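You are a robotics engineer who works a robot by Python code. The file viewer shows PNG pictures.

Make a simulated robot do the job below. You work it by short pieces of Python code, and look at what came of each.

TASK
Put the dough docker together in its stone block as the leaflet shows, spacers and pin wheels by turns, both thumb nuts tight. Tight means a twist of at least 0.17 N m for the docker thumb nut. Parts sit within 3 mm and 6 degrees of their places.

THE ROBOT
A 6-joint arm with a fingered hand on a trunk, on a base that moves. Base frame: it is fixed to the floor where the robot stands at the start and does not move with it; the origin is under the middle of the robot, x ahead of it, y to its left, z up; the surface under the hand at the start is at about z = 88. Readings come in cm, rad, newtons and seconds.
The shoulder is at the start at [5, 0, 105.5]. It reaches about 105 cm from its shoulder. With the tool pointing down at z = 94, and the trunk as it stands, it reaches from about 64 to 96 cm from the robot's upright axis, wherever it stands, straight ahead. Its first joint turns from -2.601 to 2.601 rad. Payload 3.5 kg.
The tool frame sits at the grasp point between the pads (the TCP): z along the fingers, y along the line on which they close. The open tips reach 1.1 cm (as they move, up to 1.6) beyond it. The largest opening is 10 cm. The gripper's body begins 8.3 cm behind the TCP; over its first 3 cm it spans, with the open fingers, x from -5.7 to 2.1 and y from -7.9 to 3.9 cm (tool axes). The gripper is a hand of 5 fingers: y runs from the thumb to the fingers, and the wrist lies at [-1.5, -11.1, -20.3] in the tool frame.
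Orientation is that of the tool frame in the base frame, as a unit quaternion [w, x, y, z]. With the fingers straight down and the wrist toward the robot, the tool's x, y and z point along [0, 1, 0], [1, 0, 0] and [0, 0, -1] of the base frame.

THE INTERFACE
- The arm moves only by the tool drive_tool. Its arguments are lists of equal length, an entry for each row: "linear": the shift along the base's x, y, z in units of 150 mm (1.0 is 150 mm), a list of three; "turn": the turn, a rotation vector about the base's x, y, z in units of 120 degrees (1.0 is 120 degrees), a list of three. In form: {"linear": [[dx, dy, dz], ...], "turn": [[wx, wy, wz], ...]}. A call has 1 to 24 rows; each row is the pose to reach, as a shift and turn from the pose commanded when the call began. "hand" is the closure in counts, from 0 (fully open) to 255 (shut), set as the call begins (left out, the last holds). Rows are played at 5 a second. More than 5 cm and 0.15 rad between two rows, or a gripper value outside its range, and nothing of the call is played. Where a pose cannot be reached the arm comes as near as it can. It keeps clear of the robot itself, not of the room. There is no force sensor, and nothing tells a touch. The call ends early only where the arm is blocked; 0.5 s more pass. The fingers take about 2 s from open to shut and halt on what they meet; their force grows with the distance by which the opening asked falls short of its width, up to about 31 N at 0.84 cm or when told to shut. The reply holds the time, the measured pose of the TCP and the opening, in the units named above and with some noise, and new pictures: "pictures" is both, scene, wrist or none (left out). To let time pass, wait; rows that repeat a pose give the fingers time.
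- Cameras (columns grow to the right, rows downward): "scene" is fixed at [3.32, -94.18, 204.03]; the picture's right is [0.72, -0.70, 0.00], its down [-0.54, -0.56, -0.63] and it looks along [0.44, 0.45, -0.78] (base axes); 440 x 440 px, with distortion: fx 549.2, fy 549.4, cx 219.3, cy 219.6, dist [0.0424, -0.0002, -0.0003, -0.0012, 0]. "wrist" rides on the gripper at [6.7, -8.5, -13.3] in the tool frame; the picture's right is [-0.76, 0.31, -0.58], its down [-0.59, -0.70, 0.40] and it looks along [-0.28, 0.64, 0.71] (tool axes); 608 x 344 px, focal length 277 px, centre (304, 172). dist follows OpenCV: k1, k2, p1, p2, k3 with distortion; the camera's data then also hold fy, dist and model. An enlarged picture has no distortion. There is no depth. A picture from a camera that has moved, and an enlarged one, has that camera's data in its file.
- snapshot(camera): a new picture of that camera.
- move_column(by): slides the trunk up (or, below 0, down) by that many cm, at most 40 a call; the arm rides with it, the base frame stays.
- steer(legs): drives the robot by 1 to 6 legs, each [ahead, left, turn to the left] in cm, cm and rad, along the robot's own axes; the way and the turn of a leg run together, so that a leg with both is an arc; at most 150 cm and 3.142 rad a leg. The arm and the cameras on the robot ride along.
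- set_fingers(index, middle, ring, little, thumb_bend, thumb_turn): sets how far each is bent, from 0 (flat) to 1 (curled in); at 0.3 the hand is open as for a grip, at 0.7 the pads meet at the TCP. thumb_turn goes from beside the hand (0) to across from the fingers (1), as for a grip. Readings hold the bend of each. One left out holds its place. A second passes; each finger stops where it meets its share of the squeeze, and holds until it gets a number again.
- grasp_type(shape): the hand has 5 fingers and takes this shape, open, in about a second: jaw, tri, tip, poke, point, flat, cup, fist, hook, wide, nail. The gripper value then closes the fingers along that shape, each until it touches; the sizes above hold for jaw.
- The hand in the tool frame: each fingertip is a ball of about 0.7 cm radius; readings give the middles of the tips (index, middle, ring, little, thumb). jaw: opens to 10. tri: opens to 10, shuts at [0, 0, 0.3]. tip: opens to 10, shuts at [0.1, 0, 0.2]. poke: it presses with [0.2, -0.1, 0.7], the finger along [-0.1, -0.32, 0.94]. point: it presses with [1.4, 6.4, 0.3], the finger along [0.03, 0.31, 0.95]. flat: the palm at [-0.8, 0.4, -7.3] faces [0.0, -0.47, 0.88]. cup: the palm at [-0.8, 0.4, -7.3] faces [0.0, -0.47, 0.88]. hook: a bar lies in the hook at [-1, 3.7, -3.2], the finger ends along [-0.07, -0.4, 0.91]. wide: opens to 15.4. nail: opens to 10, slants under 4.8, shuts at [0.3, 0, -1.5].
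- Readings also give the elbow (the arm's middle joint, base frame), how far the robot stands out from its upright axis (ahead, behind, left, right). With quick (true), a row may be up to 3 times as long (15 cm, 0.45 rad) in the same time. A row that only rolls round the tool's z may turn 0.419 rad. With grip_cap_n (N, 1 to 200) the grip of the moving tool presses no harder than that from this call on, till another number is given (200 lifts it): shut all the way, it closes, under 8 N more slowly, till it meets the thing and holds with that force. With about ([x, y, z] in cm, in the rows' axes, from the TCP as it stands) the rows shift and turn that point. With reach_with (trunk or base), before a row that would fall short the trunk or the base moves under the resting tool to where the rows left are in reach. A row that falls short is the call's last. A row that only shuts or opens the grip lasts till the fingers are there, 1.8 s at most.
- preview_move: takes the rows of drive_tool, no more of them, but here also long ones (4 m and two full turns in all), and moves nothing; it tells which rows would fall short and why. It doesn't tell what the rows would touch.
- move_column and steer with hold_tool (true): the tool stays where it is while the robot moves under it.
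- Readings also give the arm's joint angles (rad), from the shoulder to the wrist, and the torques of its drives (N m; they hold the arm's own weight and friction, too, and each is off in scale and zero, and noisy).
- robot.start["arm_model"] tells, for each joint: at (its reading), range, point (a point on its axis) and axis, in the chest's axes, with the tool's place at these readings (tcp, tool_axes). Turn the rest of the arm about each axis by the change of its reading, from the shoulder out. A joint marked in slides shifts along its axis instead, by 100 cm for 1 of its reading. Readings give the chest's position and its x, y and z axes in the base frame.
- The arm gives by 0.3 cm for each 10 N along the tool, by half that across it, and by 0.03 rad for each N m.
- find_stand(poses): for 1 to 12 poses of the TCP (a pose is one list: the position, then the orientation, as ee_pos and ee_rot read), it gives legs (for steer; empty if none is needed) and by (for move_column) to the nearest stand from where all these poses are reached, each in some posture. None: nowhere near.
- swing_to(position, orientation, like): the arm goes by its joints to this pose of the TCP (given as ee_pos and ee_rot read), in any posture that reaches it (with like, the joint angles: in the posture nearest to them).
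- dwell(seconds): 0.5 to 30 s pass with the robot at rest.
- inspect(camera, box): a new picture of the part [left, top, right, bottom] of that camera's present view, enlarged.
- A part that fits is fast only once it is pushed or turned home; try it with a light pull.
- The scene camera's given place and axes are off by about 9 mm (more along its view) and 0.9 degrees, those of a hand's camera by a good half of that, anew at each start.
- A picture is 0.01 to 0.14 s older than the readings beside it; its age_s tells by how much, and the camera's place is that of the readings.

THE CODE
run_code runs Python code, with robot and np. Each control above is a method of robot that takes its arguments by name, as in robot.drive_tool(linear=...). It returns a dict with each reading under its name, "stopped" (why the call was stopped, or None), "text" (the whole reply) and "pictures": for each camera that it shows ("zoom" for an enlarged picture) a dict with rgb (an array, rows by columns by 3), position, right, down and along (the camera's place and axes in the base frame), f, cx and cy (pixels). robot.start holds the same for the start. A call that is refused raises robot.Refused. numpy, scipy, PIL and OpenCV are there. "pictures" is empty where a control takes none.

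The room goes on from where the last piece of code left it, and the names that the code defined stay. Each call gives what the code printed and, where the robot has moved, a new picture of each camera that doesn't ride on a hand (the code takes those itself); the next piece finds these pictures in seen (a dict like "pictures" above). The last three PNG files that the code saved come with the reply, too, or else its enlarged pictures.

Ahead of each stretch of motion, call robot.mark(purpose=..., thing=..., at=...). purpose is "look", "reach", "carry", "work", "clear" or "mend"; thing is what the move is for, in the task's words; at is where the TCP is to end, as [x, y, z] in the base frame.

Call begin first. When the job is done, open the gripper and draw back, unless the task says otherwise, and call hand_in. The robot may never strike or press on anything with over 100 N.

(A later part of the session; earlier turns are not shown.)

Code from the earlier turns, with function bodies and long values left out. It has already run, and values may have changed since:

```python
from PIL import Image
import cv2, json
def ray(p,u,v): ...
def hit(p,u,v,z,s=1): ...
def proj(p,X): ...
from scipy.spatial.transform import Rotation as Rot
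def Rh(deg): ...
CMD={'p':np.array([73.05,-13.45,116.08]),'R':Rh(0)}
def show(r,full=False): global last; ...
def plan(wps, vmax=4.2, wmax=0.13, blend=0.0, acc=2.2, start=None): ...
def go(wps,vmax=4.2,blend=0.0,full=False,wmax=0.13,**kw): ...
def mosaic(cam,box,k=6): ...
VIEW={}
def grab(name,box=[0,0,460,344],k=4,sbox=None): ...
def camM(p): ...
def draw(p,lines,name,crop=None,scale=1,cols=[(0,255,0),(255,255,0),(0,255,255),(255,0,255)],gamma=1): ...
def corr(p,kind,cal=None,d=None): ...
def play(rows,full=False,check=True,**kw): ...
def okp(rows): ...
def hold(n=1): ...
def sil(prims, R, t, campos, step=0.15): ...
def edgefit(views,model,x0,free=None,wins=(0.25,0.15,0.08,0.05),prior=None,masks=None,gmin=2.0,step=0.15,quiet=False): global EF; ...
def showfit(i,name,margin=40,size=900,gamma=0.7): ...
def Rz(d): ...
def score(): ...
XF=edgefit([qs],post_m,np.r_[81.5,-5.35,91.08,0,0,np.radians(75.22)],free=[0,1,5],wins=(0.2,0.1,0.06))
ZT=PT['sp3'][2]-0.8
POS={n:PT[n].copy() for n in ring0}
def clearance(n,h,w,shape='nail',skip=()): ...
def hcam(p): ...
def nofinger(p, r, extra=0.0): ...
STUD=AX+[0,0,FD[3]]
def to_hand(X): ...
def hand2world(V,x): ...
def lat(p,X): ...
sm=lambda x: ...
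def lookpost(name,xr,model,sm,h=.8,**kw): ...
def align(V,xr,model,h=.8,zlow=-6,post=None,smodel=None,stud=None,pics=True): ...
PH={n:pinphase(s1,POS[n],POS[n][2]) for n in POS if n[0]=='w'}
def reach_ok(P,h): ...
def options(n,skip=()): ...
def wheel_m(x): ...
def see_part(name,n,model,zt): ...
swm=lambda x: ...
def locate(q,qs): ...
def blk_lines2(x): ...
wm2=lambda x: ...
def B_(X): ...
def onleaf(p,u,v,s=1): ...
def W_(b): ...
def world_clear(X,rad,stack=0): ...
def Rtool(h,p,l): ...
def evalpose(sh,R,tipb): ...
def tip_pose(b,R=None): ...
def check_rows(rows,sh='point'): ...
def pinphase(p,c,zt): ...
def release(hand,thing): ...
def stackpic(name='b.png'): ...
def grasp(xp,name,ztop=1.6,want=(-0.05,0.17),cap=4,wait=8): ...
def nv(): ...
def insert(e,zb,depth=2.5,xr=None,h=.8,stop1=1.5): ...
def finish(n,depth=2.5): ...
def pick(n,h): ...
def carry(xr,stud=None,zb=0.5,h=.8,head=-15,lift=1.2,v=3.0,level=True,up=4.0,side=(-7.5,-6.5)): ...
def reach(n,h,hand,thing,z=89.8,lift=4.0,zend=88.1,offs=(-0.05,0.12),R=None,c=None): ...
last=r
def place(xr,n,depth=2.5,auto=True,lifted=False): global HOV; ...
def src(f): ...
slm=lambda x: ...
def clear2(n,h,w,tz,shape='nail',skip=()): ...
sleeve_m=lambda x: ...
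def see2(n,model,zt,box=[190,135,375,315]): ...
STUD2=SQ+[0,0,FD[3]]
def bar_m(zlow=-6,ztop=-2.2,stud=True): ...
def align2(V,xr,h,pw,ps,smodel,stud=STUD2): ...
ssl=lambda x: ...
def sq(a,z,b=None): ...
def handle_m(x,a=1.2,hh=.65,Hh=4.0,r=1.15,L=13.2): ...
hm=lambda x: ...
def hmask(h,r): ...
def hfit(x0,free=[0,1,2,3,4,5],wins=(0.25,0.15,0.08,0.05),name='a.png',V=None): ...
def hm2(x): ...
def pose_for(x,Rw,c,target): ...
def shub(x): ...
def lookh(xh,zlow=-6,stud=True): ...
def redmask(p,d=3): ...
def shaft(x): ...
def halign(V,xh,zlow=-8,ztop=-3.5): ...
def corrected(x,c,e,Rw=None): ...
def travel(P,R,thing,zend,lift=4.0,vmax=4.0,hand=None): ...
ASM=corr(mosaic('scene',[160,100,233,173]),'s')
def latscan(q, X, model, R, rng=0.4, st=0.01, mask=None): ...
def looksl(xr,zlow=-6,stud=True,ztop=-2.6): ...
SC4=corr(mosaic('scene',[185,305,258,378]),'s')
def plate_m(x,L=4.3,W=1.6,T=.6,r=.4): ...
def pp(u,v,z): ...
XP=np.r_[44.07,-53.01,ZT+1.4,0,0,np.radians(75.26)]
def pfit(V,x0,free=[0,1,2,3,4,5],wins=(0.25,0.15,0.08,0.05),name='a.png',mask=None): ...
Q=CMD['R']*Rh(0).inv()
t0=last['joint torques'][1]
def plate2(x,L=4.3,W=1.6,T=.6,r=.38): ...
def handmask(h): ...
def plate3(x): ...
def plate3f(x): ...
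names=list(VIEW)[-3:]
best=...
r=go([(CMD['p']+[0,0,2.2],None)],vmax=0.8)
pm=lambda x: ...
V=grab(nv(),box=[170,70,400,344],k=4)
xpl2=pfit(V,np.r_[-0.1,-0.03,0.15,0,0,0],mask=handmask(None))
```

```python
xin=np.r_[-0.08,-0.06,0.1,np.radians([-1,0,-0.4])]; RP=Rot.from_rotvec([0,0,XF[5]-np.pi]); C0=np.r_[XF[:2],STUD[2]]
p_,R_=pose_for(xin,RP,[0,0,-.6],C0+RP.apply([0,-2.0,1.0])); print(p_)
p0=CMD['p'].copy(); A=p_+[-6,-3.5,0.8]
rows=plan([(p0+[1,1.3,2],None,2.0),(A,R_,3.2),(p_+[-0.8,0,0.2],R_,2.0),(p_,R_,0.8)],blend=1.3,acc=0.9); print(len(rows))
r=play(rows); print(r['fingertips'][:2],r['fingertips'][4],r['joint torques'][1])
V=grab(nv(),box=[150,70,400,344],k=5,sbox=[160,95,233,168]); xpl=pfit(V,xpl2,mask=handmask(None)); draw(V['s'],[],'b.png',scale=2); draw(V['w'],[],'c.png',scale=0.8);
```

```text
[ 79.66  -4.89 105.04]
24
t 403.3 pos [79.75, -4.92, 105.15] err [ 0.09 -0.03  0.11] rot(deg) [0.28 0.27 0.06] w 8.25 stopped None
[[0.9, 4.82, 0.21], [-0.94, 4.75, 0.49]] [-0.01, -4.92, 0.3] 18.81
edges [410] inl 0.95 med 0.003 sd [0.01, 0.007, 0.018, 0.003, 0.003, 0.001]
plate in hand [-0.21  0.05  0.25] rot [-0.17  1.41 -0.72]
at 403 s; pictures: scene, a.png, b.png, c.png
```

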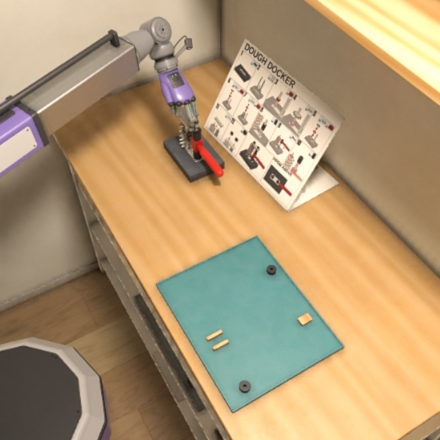

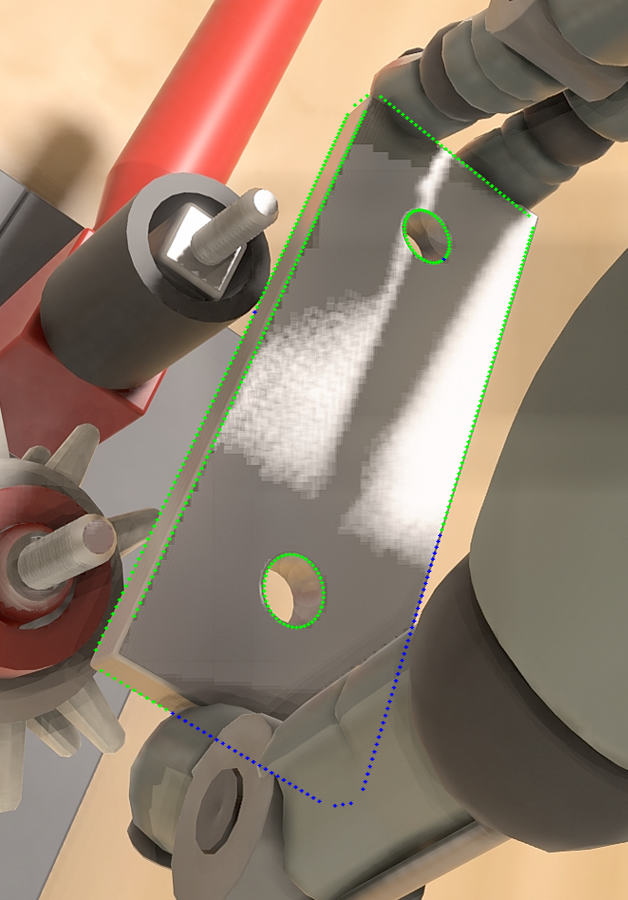

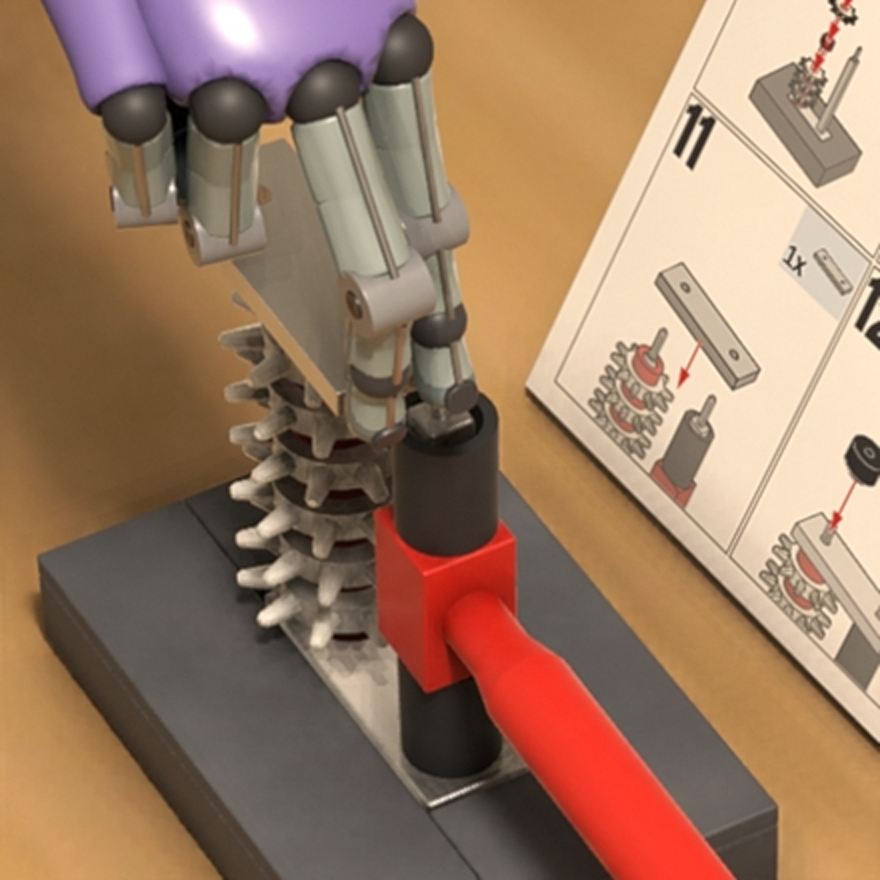

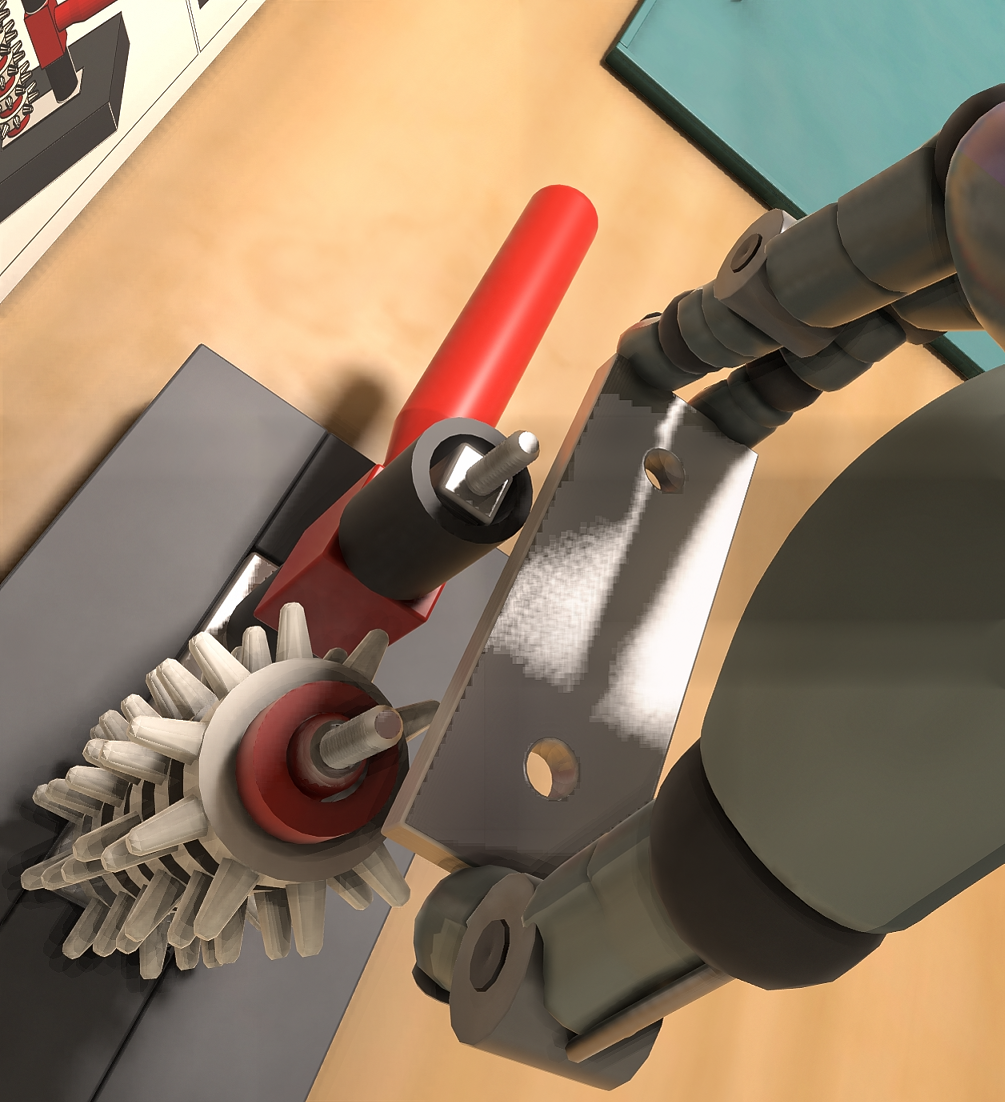

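```python
def studs_m(x,zl=-1.5): return [('cyl',[2.7,0,zl],[2.7,0,-.15],.295),('cyl',[-2.7,0,zl],[-2.7,0,-.15],.295),('circ',[2.7,0,0],.2),('circ',[-2.7,0,0],.2)]
def studs_s(x,zl=-1.5): return [('cyl',[2.7,0,zl],[2.7,0,-.15],.295),('cyl',[-2.7,0,zl],[-2.7,0,-.15],.295),('far',[2.7,0,-.09],.29),('far',[-2.7,0,-.09],.29)]
XS=edgefit([ASM],studs_s,np.r_[C0,0,0,XF[5]],free=[0,1,5],wins=(0.15,0.08,0.05),step=0.05,gmin=0.8); print('scene studs',XS,np.degrees(XS[5])); i0=showfit(0,None,size=500,margin=30)
q=corr(V['w'],'w'); best=None
for dx in(-.2,0,.2):
  for dy in(-.2,0,.2):
    x=edgefit([q],studs_m,XS+[dx,dy,0,0,0,0],free=[0,1,2,5],wins=(0.15,0.08,0.04),step=0.05,gmin=0.8,quiet=True); s=score()
    if best is None or s>best[0]: best=(s,x,showfit(0,None,size=700,margin=60))
xs_w=best[1]; print('wrist studs',best[0],xs_w,np.degrees(xs_w[5]))
xw=hand2world(V,xpl); print('plate',xw[:3],np.degrees((Rot.from_rotvec(xw[3:])*Rot.from_rotvec(xs_w[3:]).inv()*Rz(180)).as_rotvec()))
print('plate top - studs (block axes)',Rot.from_rotvec(XS[3:]).inv().apply(xw[:3]-xs_w[:3]))
I=(i0,best[2]); H=max(i.shape[0] for i in I); Image.fromarray(np.hstack([np.pad(i,((0,H-i.shape[0]),(0,0),(0,0))) for i in I])).save('a.png')
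qs=corr(V['s'],'s'); xw2=np.r_[xw[:3]-xs_w[:3]+XS[:3],xw[3:]]
ps=lambda x:[('line',[-2,-1.6,-.6],[4.3,-1.6,-.6]),('line',[-2,-1.58,-.02],[4.3,-1.58,-.02]),('line',[-4.28,1.5,-.02],[-4.28,0.3,-.02]),('line',[4.28,-1.58,-.6],[4.28,-1.58,0])]
R=Rot.from_rotvec(xw2[3:]); P_,T_=sil(ps(None),R,xw2[:3],qs['position'],0.1); uv=proj(qs,xw2[:3]+R.apply(P_))
im=draw(qs,[],None,crop=[90,50,220,230],scale=6)
for u in (uv-[90,50]+.5)*6-.5: cv2.circle(im,tuple((u*16).astype(int).tolist()),20,(0,255,0),-1,cv2.LINE_AA,4)
Image.fromarray(im).save('b.png')
```

```text
edges [81] inl 0.84 med 0.016 sd [0.008, 0.008, 0.002]
scene studs [ 81.49  -5.33 103.54   0.     0.     1.31] 75.05296581794047
wrist studs 140 [ 81.38  -5.3  103.61   0.     0.     1.31] 75.17788255970919
plate [ 79.68  -4.78 105.3 ] [ 1.26 -0.95 -0.34]
plate top - studs (block axes) [0.07 1.78 1.69]
at 403 s; pictures: a.png, b.png
```

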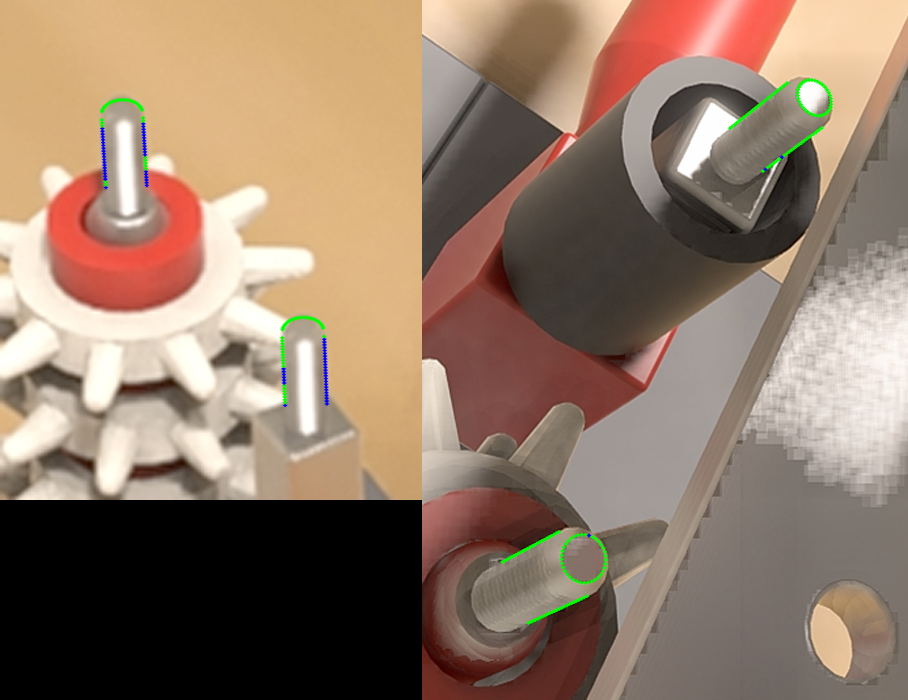

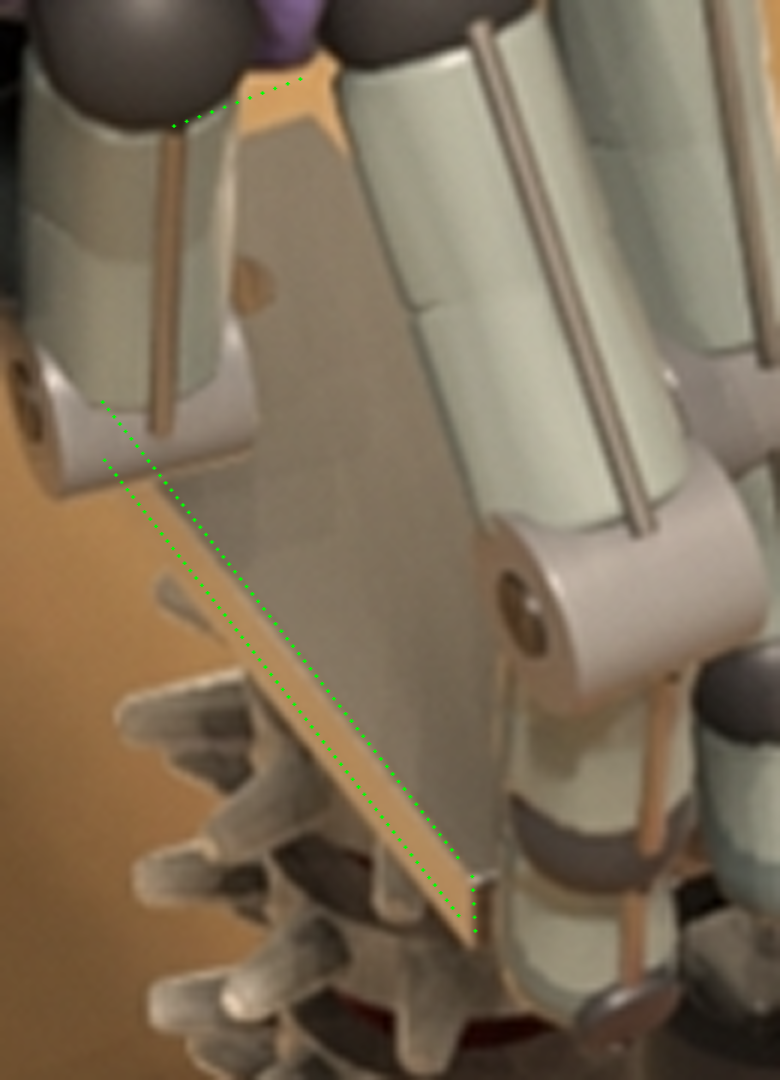

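```python
def jmodel(x): return plate2(x,r=.39)+[('line',[-1.0,-1.58,-.021],[4.2,-1.58,-.021]),('line',[4.29,-1.59,-.55],[4.29,-1.59,-.05])]
def mw(uv,P): return handmask(None)(uv,P)&~(np.isclose(P[:,2],-.021))&~((P[:,1]<-1.5)&(P[:,0]>4.2)&(P[:,2]<-.04))
def ms(uv,P): return ((P[:,1]<-1.5)&(P[:,0]>-1.0))|((P[:,0]<-4.2)&(P[:,1]>0.8)&(P[:,2]>-.1))|((P[:,1]>1.5)&(P[:,0]<-3.9)&(P[:,2]>-.1))
def joint(V,shift,x0,wins=(0.35,0.2,0.1,0.06,0.04)):
    q=corr(V['w'],'w'); q['position']=q['position']+shift; qs=corr(V['s'],'s')
    x=edgefit([q,qs],jmodel,x0,wins=wins,step=0.08,gmin=0.8,masks=[mw,ms]); I=(showfit(0,None,size=800,margin=30),showfit(1,None,size=800,margin=10))
    H=max(i.shape[0] for i in I); Image.fromarray(np.hstack([np.pad(i,((0,H-i.shape[0]),(0,0),(0,0))) for i in I])).save('a.png')
    Rb=Rot.from_rotvec(XS[3:]); R=Rot.from_rotvec(x[3:]); print('centre',Rb.inv().apply(x[:3]-XS[:3]),'rot',np.degrees((Rb.inv()*R*Rz(180)).as_rotvec()))
    for s in(1,-1): print(' hole bottom - stud',Rb.inv().apply(x[:3]+R.apply([2.7*s,0,-.6])-XS[:3])+[2.7*s,0,0])
    h=hcam(V['w']); Q=Rot.from_matrix(camM(q)@camM(h).T); xh_=np.r_[h['position']+Q.inv().apply(x[:3]-q['position']),(Q.inv()*R).as_rotvec()]; print(' in hand',xh_[:3],np.degrees(xh_[3:]))
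    return x,xh_
shift=XS[:3]-xs_w[:3]; x0=np.r_[xw2[:3]+[-0.1,-0.08,-0.15],(RP).as_rotvec()]
xj,xjh=joint(V,shift,x0)
```

```text
edges [303, 140] inl 0.8 med 0.008 sd [0.003, 0.006, 0.008, 0.004, 0.004, 0.001]
centre [0.   1.81 1.57] rot [ 1.51 -0.65  0.13]
 hole bottom - stud [0.01 1.82 0.94]
 hole bottom - stud [0.01 1.84 1.  ]
 in hand [-0.15  0.01  0.13] [-2.28  0.61 -0.36]
at 403 s; pictures: a.png
```

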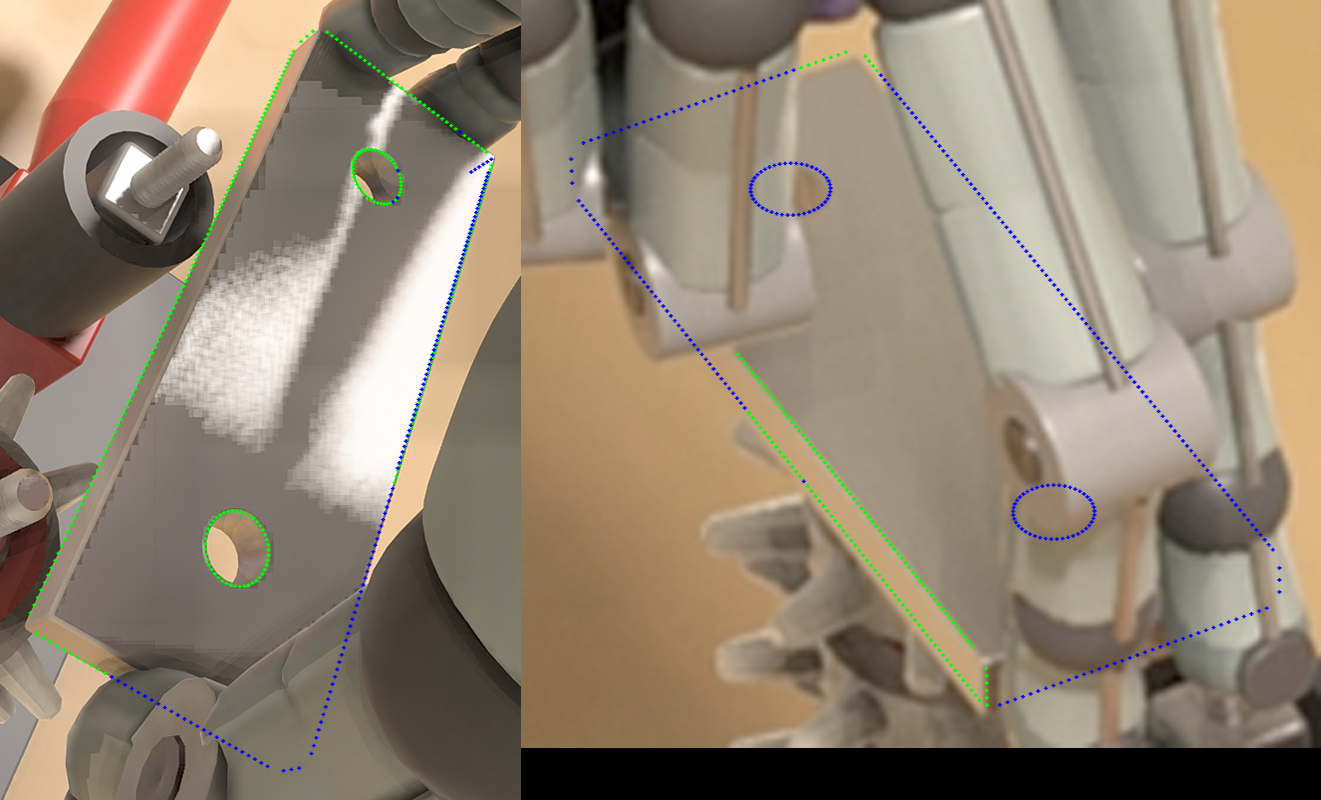

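```python
q=corr(V['w'],'w'); q['position']=q['position']+shift; Rb=Rot.from_rotvec(XS[3:])
FE={}
for nm,c,m in(('sp',[2.7,0,-2.06],lambda x:[('circ',[0,0,0],1.15),('near',[0,0,-.8],1.15)]),('sl',[-2.7,0,-2.06],lambda x:[('circ',[0,0,0],1.24),('cyl',[0,0,-3.1],[0,0,-.1],1.24),('near',[0,0,-3.2],1.24)]),('wh',[2.7,0,-2.86],lambda x:[('circ',[0,0,0],1.7)])):
    x=edgefit([q],m,np.r_[XS[:3]+Rb.apply(c),0,0,0],free=[0,1],wins=(0.2,0.1,0.05),step=0.08,gmin=0.8); FE[nm]=(x,m); print(nm,Rb.inv().apply(x[:3]-XS[:3]))
Q=CMD['R']*Rh(0).inv(); cw=CMD['p']+Q.apply(xjh[:3]+Rot.from_rotvec(xjh[3:]).apply([0,0,-.6]))
cb=xj[:3]+Rot.from_rotvec(xj[3:]).apply([0,0,-.6]); dR=Rb*Rz(-180)*Rot.from_rotvec(xj[3:]).inv(); Qn=dR*Q
pn=cw+(XS[:3]+[0,0,0.3]-cb)-Qn.apply(xjh[:3]+Rot.from_rotvec(xjh[3:]).apply([0,0,-.6])); print(pn-CMD['p'],dR.as_rotvec(degrees=True))
t0=last['joint torques'][1]
r=go([(pn+[0,0,0.4],Qn*Rh(0)),(pn,None,0.4)],vmax=0.7,blend=0.3); print(t0-r['joint torques'][1])
def pcheck(zexp):
    global V
    V=grab(nv(),box=[150,70,400,344],k=5,sbox=[160,95,233,168]); q=corr(V['w'],'w'); xw=hand2world(V,xjh); sh0=np.r_[XS[:2],XS[2]+zexp+.6]-xw[:3]; q['position']=q['position']+sh0
    def fm(x): 
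        out=[]
        for nm,(f,m) in FE.items():
            o=f[:3]-XS[:3]
            for pr in m(None): out.append((pr[0],np.array(pr[1])+o,np.array(pr[2])+o,pr[3]) if pr[0]=='cyl' else (pr[0],np.array(pr[1])+o,pr[2]))
        return out
    poly=proj(q,xw[:3]+sh0+Rot.from_rotvec(xw[3:]).apply([[a,b,c] for a in(-6.5,5.5) for b in(-3,1.75) for c in(0,-.7)])); hull=cv2.convexHull(poly.astype(np.float32))
    mk=lambda uv,P:np.array([cv2.pointPolygonTest(hull,(float(u),float(v)),False)<0 for u,v in uv])
    x=edgefit([q],fm,np.r_[XS[:3],0,0,0],free=[0,1],wins=(0.25,0.12,0.06,0.04),step=0.08,gmin=0.8,masks=[mk]); showfit(0,'b.png',size=800,margin=100)
    sh=sh0+XS[:3]-x[:3]; return joint(V,sh,np.r_[xw[:3]+sh,xw[3:]],wins=(0.15,0.1,0.06,0.04))
xj,xjh2=pcheck(0.3)
```

```text
edges [193] inl 0.93 med 0.007 sd [0.002, 0.002]
sp [ 2.77  0.   -2.06]
edges [240] inl 0.82 med 0.011 sd [0.002, 0.003]
sl [-2.86 -0.03 -2.06]
edges [195] inl 0.94 med 0.012 sd [0.002, 0.003]
wh [ 2.76  0.01 -2.86]
[ 1.75 -0.47 -0.67] [-1.01 -1.29 -0.13]
t 404.5 pos [81.44, -5.41, 104.41] err [ 0.03 -0.05  0.04] rot(deg) [0.31 0.19 0.19] w 8.25 stopped None
-0.41000000000000014
edges [197] inl 0.91 med 0.008 sd [0.002, 0.004]
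edges [303, 146] inl 0.78 med 0.004 sd [0.002, 0.004, 0.003, 0.002, 0.003, 0.001]
centre [-0.03  0.02  0.84] rot [ 0.84 -0.13 -0.04]
 hole bottom - stud [-0.03  0.03  0.23]
 hole bottom - stud [-0.03  0.03  0.25]
 in hand [-0.1  -0.01  0.07] [-3.05  0.62 -0.39]
at 405 s; pictures: scene, b.png, a.png
```

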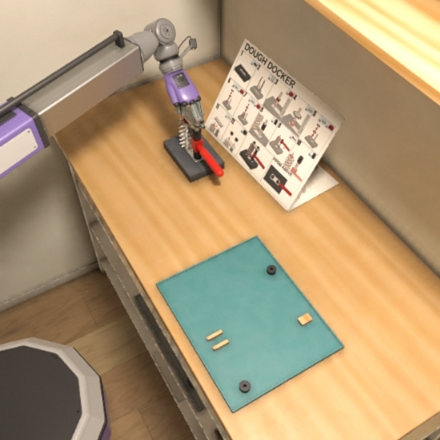

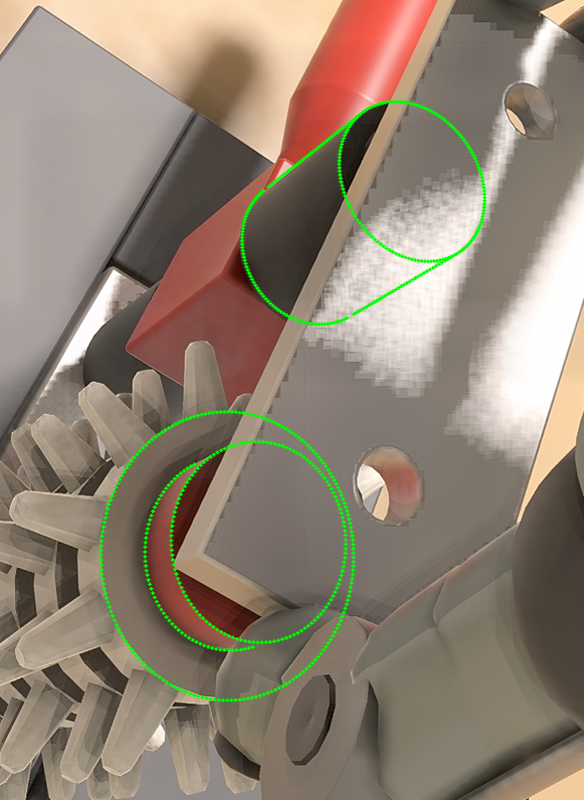

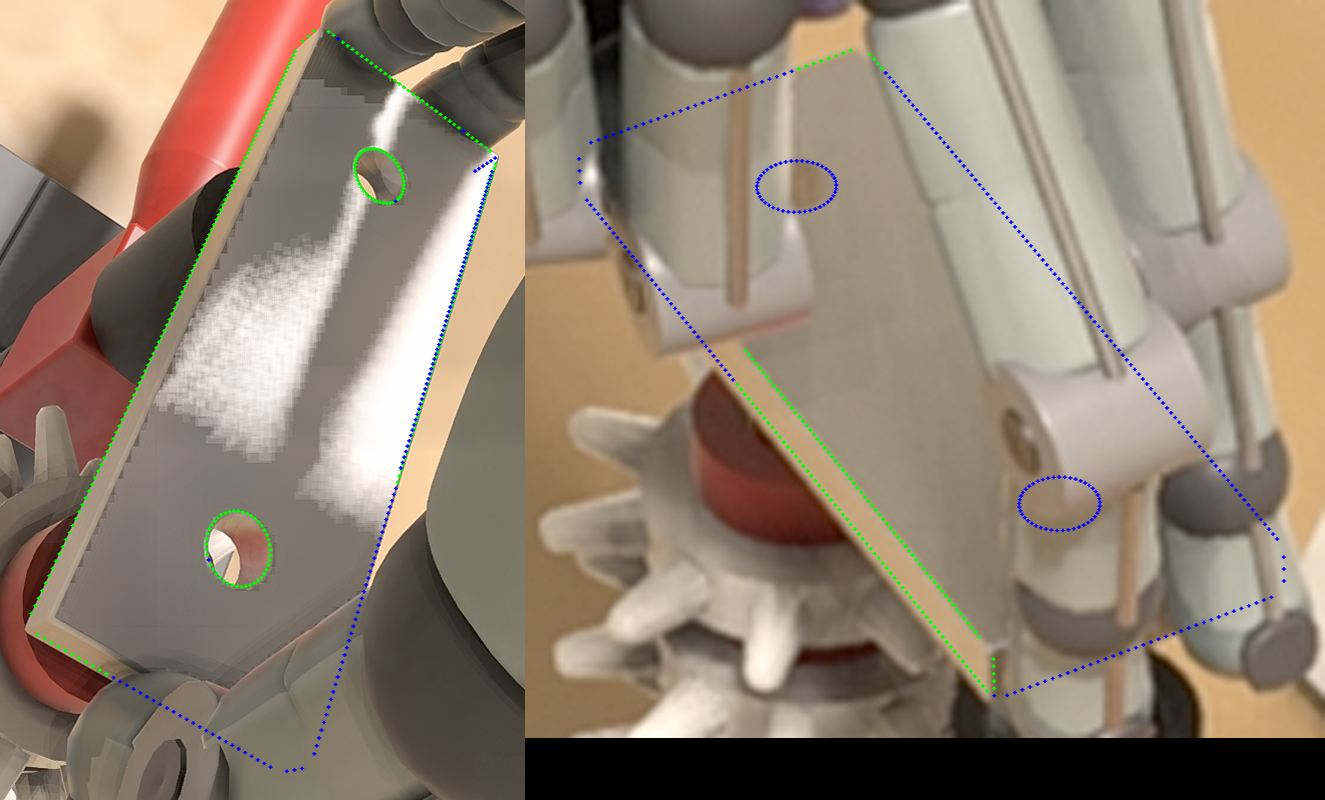

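```python
p=CMD['p']+Rb.apply([0.02,-0.02,0]); t0=last['joint torques'][1]
r=go([(p+[0,0,-0.9],None)],vmax=0.3); load=t0-r['joint torques'][1]; print(load,r['fingertips'][:2],r['fingertips'][4])
V=grab(nv(),box=[150,70,400,344],k=4); x2=pfit(V,xpl,mask=handmask(None))
assert load<2 and abs(x2[2]-xpl[2])<0.2
r=go([(p+[0,0,-1.6],None,0.45),(p+[0,0,-1.95],None,0.25)]); load=t0-r['joint torques'][1]; print(load,r['fingertips'][:2],r['fingertips'][4])
V=grab(nv(),box=[150,70,400,344],k=4,sbox=[160,95,233,168]); x2=pfit(V,xpl,mask=handmask(None),name='b.png'); draw(V['s'],[],'c.png',scale=2);
```

```text
t 405.7 pos [81.54, -5.37, 103.54] err [ 0.11 -0.03  0.07] rot(deg) [0.31 0.19 0.19] w 8.24 stopped None
0.1999999999999993 [[0.9, 4.82, 0.21], [-0.94, 4.75, 0.49]] [0.09, -4.86, 0.21]
edges [410] inl 0.94 med 0.004 sd [0.01, 0.007, 0.018, 0.003, 0.002, 0.001]
plate in hand [-0.2   0.05  0.21] rot [-0.56  1.01 -0.62]
t 406.6 pos [81.52, -5.43, 102.5] err [ 0.09 -0.09  0.08] rot(deg) [0.31 0.19 0.08] w 8.18 stopped None
0.3999999999999986 [[0.9, 4.82, 0.21], [-0.94, 4.75, 0.49]] [-0.06, -4.82, 0.31]
edges [402] inl 0.91 med 0.004 sd [0.011, 0.008, 0.02, 0.003, 0.003, 0.001]
plate in hand [-0.22  0.02  0.28] rot [0.01 1.34 0.01]
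at 407 s; pictures: scene, a.png, b.png, c.png
```

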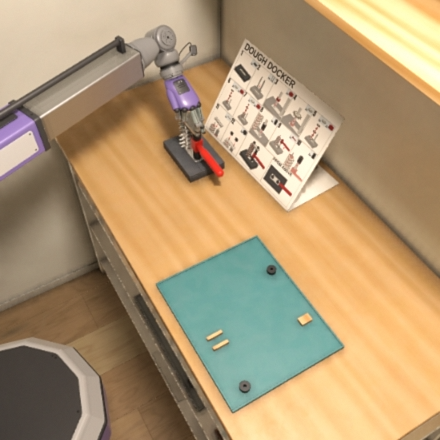

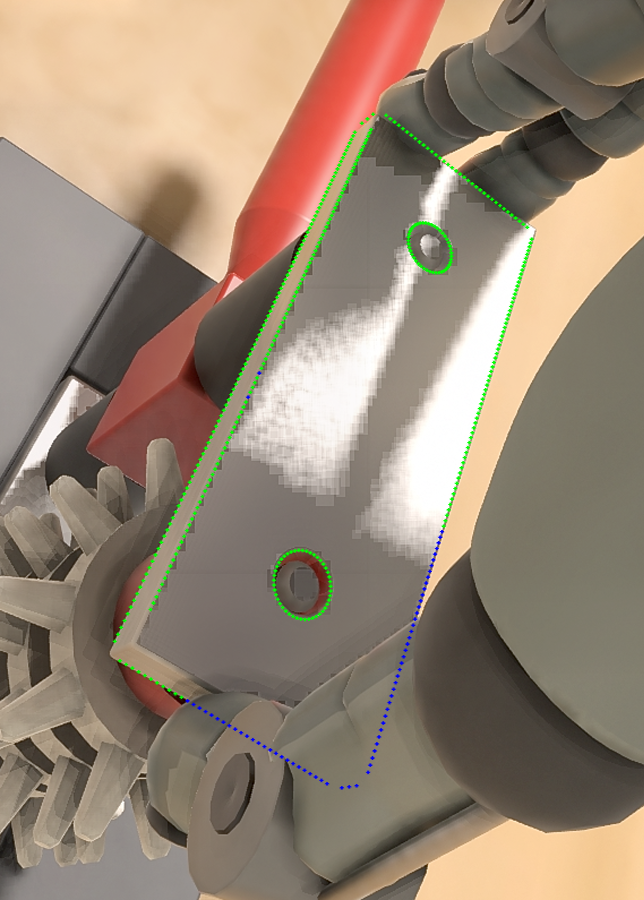

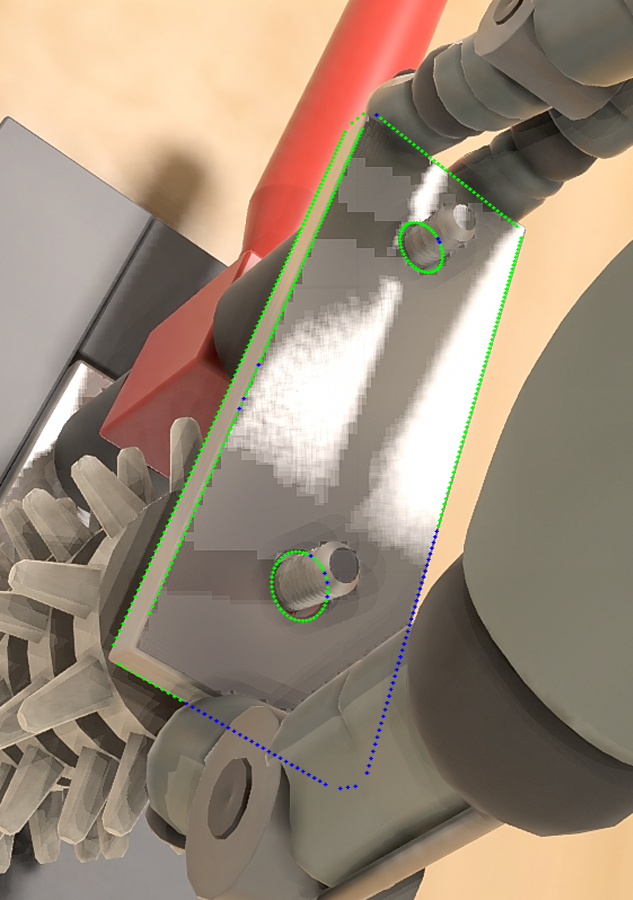

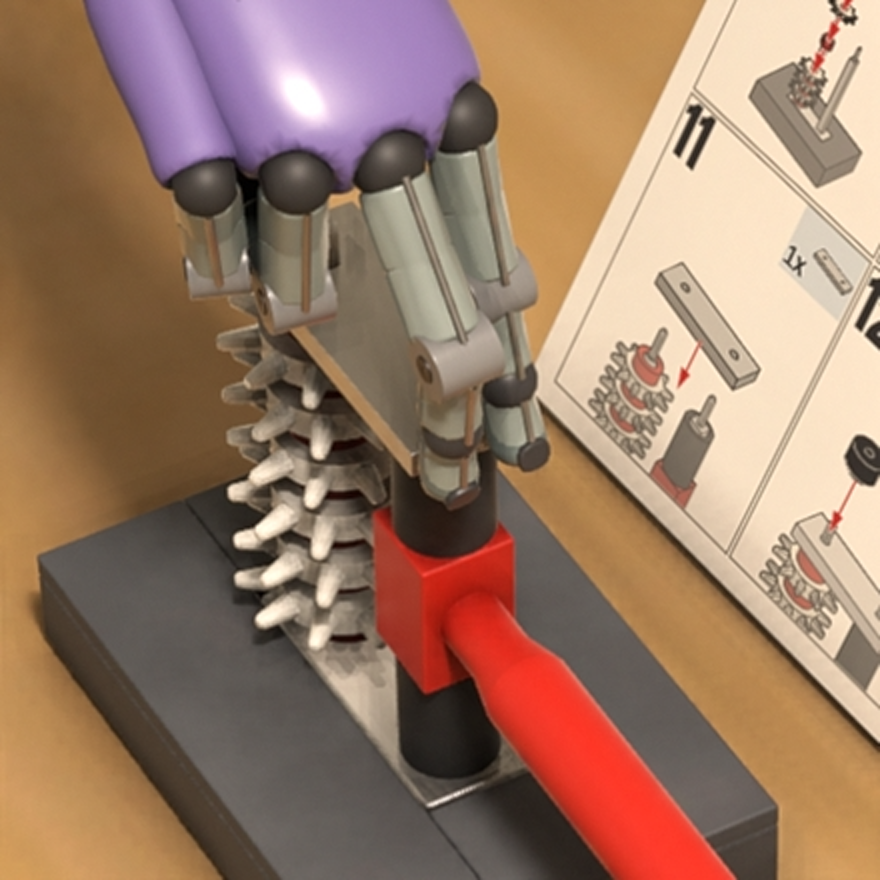

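```python
t0=last['joint torques'][1]
r=go([(CMD['p']+[0,0,-0.12],None)],vmax=0.3); print(t0-r['joint torques'][1])
robot.mark(purpose='clear',thing='top plate',at=[float(v) for v in CMD['p']+[0,0,4]])
r=play(hold(2),hand=0,check=False); print(r['fingertips'])
V=grab(nv(),box=[150,70,400,344],k=4); x2=pfit(V,xpl,mask=handmask(None),name='b.png')
for k in('ph1','ph2'): POS.pop(k)
ims=[]; NS={}
for n in('n1','n2'):
    uv=proj(corr(seen['scene'],'s'),POS[n]); p=corr(mosaic('scene',[int(uv[0]-36),int(uv[1]-36),int(uv[0]+37),int(uv[1]+37)]),'s'); NS[n]=p; c=proj(p,POS[n]).astype(int)
    ims.append(draw(p,[],None,crop=[c[0]-45,c[1]-40,c[0]+45,c[1]+55],scale=7,gamma=0.6))
Image.fromarray(np.hstack(ims)).save('a.png'); print(last.keys()); print(last['joint torques'],last['joint angles'] if 'joint angles' in last else None)
```

```text
t 407.0 pos [81.55, -5.43, 102.46] err [ 0.12 -0.09  0.16] rot(deg) [0.2  0.2  0.08] w 8.21 stopped None
1.5800000000000018
t 408.7 pos [81.64, -5.38, 102.24] err [ 0.21 -0.04 -0.06] rot(deg) [0.31 0.19 0.19] w 10.01 stopped None
[[0.89, 5.55, -0.06], [-0.86, 5.65, 0.35], [-2.38, -1.76, -4.28], [-3.33, -1.59, -5.06], [-0.07, -5.78, 0.26]]
edges [405] inl 0.89 med 0.006 sd [0.012, 0.009, 0.021, 0.003, 0.003, 0.001]
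plate in hand [-0.24 -0.02  0.43] rot [ 0.96  1.29 -0.09]
dict_keys(['stopped', 'text', 'clock', 'ee_pos', 'ee_rot', 'gripper_width', 'shape', 'bend', 'fingertips', 'joint angles', 'joint torques', 'elbow', "joints allow a turn about the tool's z of", 'trunk travel left (down, up)', 'robot x, y, heading', 'stands out', 'chest position', 'chest axes', 'pictures'])
[-0.1, 18.92, -0.31, -0.6, -0.42, -0.36, -0.07] [-0.077, 1.593, 0.0, 0.293, -0.635, -1.758, 1.847]
at 409 s; pictures: scene, b.png, a.png
```

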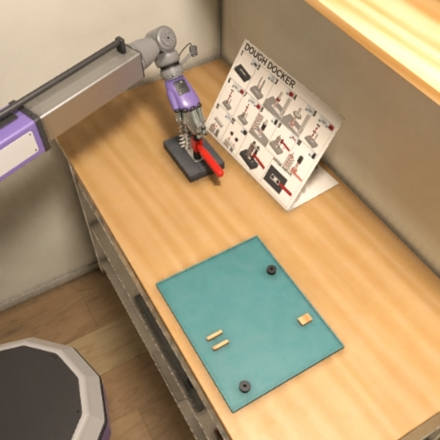

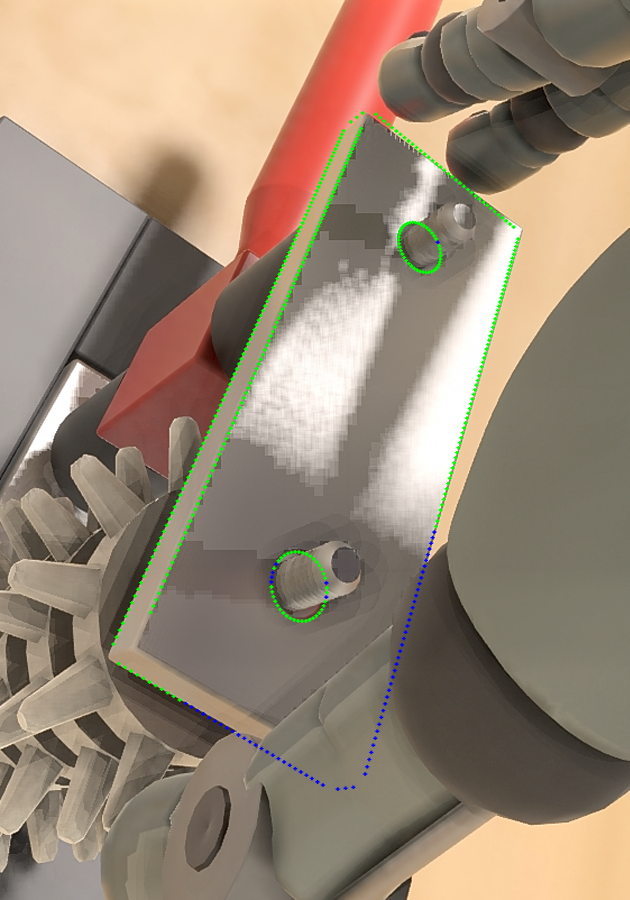

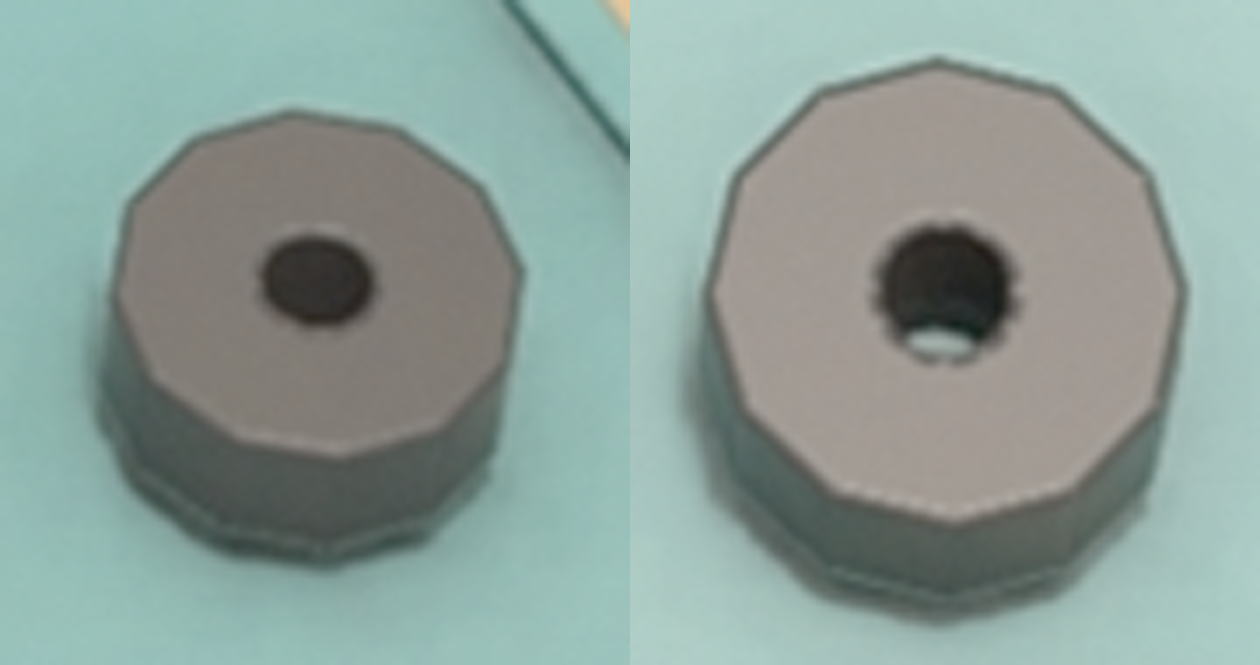

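```python
def poly(Rc,z,n=12,ph=0):
    a=np.radians(ph+15+30*np.arange(n+1)); C=np.c_[Rc*np.cos(a),Rc*np.sin(a),0*a+z]; return [('line',C[i],C[i+1]) for i in range(n)]
def nut_top(x,Rc=1.27,r=.35): return poly(Rc,-.01)+[('circ',[0,0,0],r)]
for n in('n1','n2'):
    p=NS[n]; res=[]
    for ph in(0,7.5,15,22.5):
        for Rc in(1.22,1.25,1.28,1.31):
            x=edgefit([p],lambda x:nut_top(x,Rc),np.r_[POS[n][:2],ZT+1.3,0,0,np.radians(ph)],free=[0,1,5],wins=(0.25,0.12,0.06,0.04),step=0.06,gmin=0.8,quiet=True); res.append((score(),Rc,x))
    b=max(res,key=lambda t:t[0]); x=b[2]; print(n,b[0],b[1],x[:3],np.degrees(x[5])%30)
    c=proj(p,POS[n]).astype(int); o=np.array([c[0]-45,c[1]-40])
    for lab,uv in ((('corner top',(337,457)),('line',(328,548)),('low',(328,570))) if n=='n1' else (('corner top',(957-630,522)),('line',(943-630,597)),('low',(940-630,622)))):
        u=(np.array(uv)+.5)/7-.5+o
        if lab=='corner top': C=hit(p,*u,ZT+1.3)
        else:
            oo,d=ray(p,*u); t=(C[:2]-oo[:2])@d[:2]/(d[:2]@d[:2]); print('  ',lab,'below top',round(C[2]-(oo+d*t)[2],2))
    NS[n+'x']=x
print(robot.start['arm_model'])
print(last['text'])
```

```text
n1 122 1.25 [ 66.98 -49.13  90.23] 3.488732901550657
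   line below top 0.97
   low below top 1.2
n2 94 1.25 [ 40.22 -65.08  90.23] 0.2662932555362189
   line below top 1.0
   low below top 1.34
{'at': [0.25761, 2.0546, 0.0, 0.18483, 0.15551, -1.42663, -0.23003], 'range': [[-2.56563, 2.56563], [0.66323, 2.40855], [0.0, 0.0], [0.0, 0.33161], [-2.86234, 2.86234], [-2.00713, 2.00713], [-3.00197, 3.00197]], 'point': [[4.93, -0.03, -12.96], [4.91, -0.03, 0.04], [35.72, -8.16, 16.81], [53.24, -12.78, 26.35], [53.24, -12.78, 26.35], [61.8, -15.04, 31.01], [65.72, -15.04, 25.82]], 'axis': [[0.0008, 0.0003, -1.0], [-0.2548, -0.967, -0.0005], [0.0, 0.0, 0.0], [0.8556, -0.2257, 0.4658], [0.8556, -0.2257, 0.4658], [-0.182, -0.9736, -0.1375], [0.6024, 0.0001, -0.7982]], 'slides': [False, False, False, True, False, False, False], 'tcp': [72.94, -13.54, 10.72], 'tool_axes': [[0.0001, 1.0, 0.0002], [1.0, -0.0001, 0.0008], [0.0008, 0.0002, -1.0]]}
clock: 408.7
ee_pos: [81.64, -5.38, 102.24]
ee_rot: [0.006, 0.992, -0.126, 0.019]
gripper_width: 10.01
shape: tri
bend: [0.3, 0.3, 0.94, 0.97, 0.27, 0.98]
fingertips: [[0.89, 5.55, -0.06], [-0.86, 5.65, 0.35], [-2.38, -1.76, -4.28], [-3.33, -1.59, -5.06], [-0.07, -5.78, 0.26]]
joint angles: [-0.077, 1.593, 0.0, 0.293, -0.635, -1.758, 1.847]
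joint torques: [-0.1, 18.92, -0.31, -0.6, -0.42, -0.36, -0.07]
elbow: [72.3, 5.01, 122.38]
joints allow a turn about the tool's z of: [0.349, -3.665]
trunk travel left (down, up): [-70.5, 0.5]
robot x, y, heading: [0.25, 0.12, -0.002]
stands out: [92.0, 31.0, 31.0, 31.0]
chest position: [0.19, 0.08, 120.86]
chest axes: [[1.0, 0.0, -0.0012], [0.0, 1.0, -0.0007], [0.0012, 0.0007, 1.0]]
at 409 s; pictures: none, as the robot has not moved
```

```python
for n in('n1','n2'):
    x=NS[n+'x']; c=hit(NS[n],*proj(NS[n],x[:3]),ZT+1.0); POS[n]=c; PH[n]=np.degrees(x[5])%30
    print(n,c,[(round(float(h),1),round(float(clearance(n,h,3.5)),2)) for h in PH[n]+30*np.arange(-5,2) if reach_ok(np.r_[c[:2],88.2],h)])
for nm,S in(('sq',STUD2),('ax',STUD)):
    for z in(102.9,101.6):
        print(nm,z,[h for h in range(-135,91,5) if okp([(np.r_[S[:2],z],Rh(h))])[0]])
```

```text
n1 [ 67.14 -49.02  89.93] [(-116.5, 0.7), (-86.5, 1.03), (-56.5, 0.08), (-26.5, -0.25), (3.5, -0.25)]
n2 [ 40.31 -65.01  89.93] [(-149.7, 0.83), (-119.7, 0.25), (-89.7, 0.25), (-59.7, 0.65), (-29.7, 0.21)]
sq 102.9 [-130, -125, -120, -115, -110, -105, -100, -95, -90, -85, -80, -75, -70, -65, -60, -55, -50, -45, -40, -35, -30, -25, -20, -15, -10, -5, 0, 5, 10, 15, 20, 25, 30, 35, 40, 45, 50, 55, 60, 65, 70, 75]
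sq 101.6 [-130, -125, -120, -115, -110, -105, -100, -95, -90, -85, -80, -75, -70, -65, -60, -55, -50, -45, -40, -35, -30, -25, -20, -15, -10, -5, 0, 5, 10, 15, 20, 25, 30, 35, 40, 45, 50, 55, 60, 65, 70, 75]
ax 102.9 [-120, -115, -110, -105, -100, -95, -90, -85, -80, -75, -70, -65, -60, -55, -50, -45, -40, -35, -30, -25, -20, -15, -10, -5, 0, 5, 10, 15, 20, 25, 30, 35, 40, 45, 50, 55, 60, 65, 70, 75]
ax 101.6 [-120, -115, -110, -105, -100, -95, -90, -85, -80, -75, -70, -65, -60, -55, -50, -45, -40, -35, -30, -25, -20, -15, -10, -5, 0, 5, 10, 15, 20, 25, 30, 35, 40, 45, 50, 55, 60, 65, 70, 75]
at 409 s; pictures: scene
```

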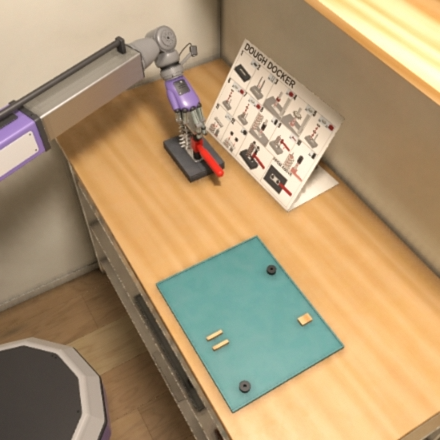

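```python
h_=-86.5; off=Rz(h_).apply([-0.05,0.19,0]); P=np.r_[POS['n1'][:2]-off[:2],93.6]
travel(P,Rh(h_),'thumb nut',88.1,lift=3.8)
r=robot.grasp_type(shape='nail'); show(r)
r=go([(P+[0,0,-3.6],None)],vmax=0.7,hand=166); print(r['fingertips'])
V=grab(nv(),box=[205,135,375,300],k=6); h=hcam(V['w']); x0,Q=to_hand(POS['n1'])
xp=edgefit([h],lambda x:nut_top(x,1.25,.35),np.r_[x0,0,0,0],free=[0,1,2,5],wins=(0.3,0.15,0.08,0.04),step=0.06,gmin=0.8,masks=[nofinger(h,last)]); print(x0,xp,np.degrees(xp[5])); showfit(0,'a.png',size=1000,margin=130,gamma=0.55)
ASM2=corr(mosaic('scene',[160,100,233,173]),'s'); draw(ASM2,[],'b.png',scale=2);
```

```text
16
t 412.9 pos [66.82, -49.34, 93.51] err [-0.14 -0.26 -0.09] rot(deg) [ 0.23  0.12 -0.18] w 10.01 stopped None
t 413.8 pos [66.91, -49.18, 93.54] err [-0.05 -0.1  -0.06] rot(deg) [ 0.23  0.12 -0.18] w 10.01 stopped None
t 415.6 pos [66.92, -49.12, 90.14] err [-0.04 -0.04  0.14] rot(deg) [ 0.23  0.12 -0.18] w 3.53 stopped None
[[0.27, 2.35, -1.42], [-0.85, -1.11, -3.32], [-2.41, -1.68, -4.1], [-3.25, -1.58, -4.91], [0.2, -2.53, -1.5]]
edges [74] inl 0.92 med 0.003 sd [0.035, 0.022, 0.058, 0.014]
[-0.05  0.19 -0.07] [-0.06  0.   -0.53  0.    0.   -0.  ] -0.1727138955641933
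at 416 s; pictures: scene, a.png, b.png
```

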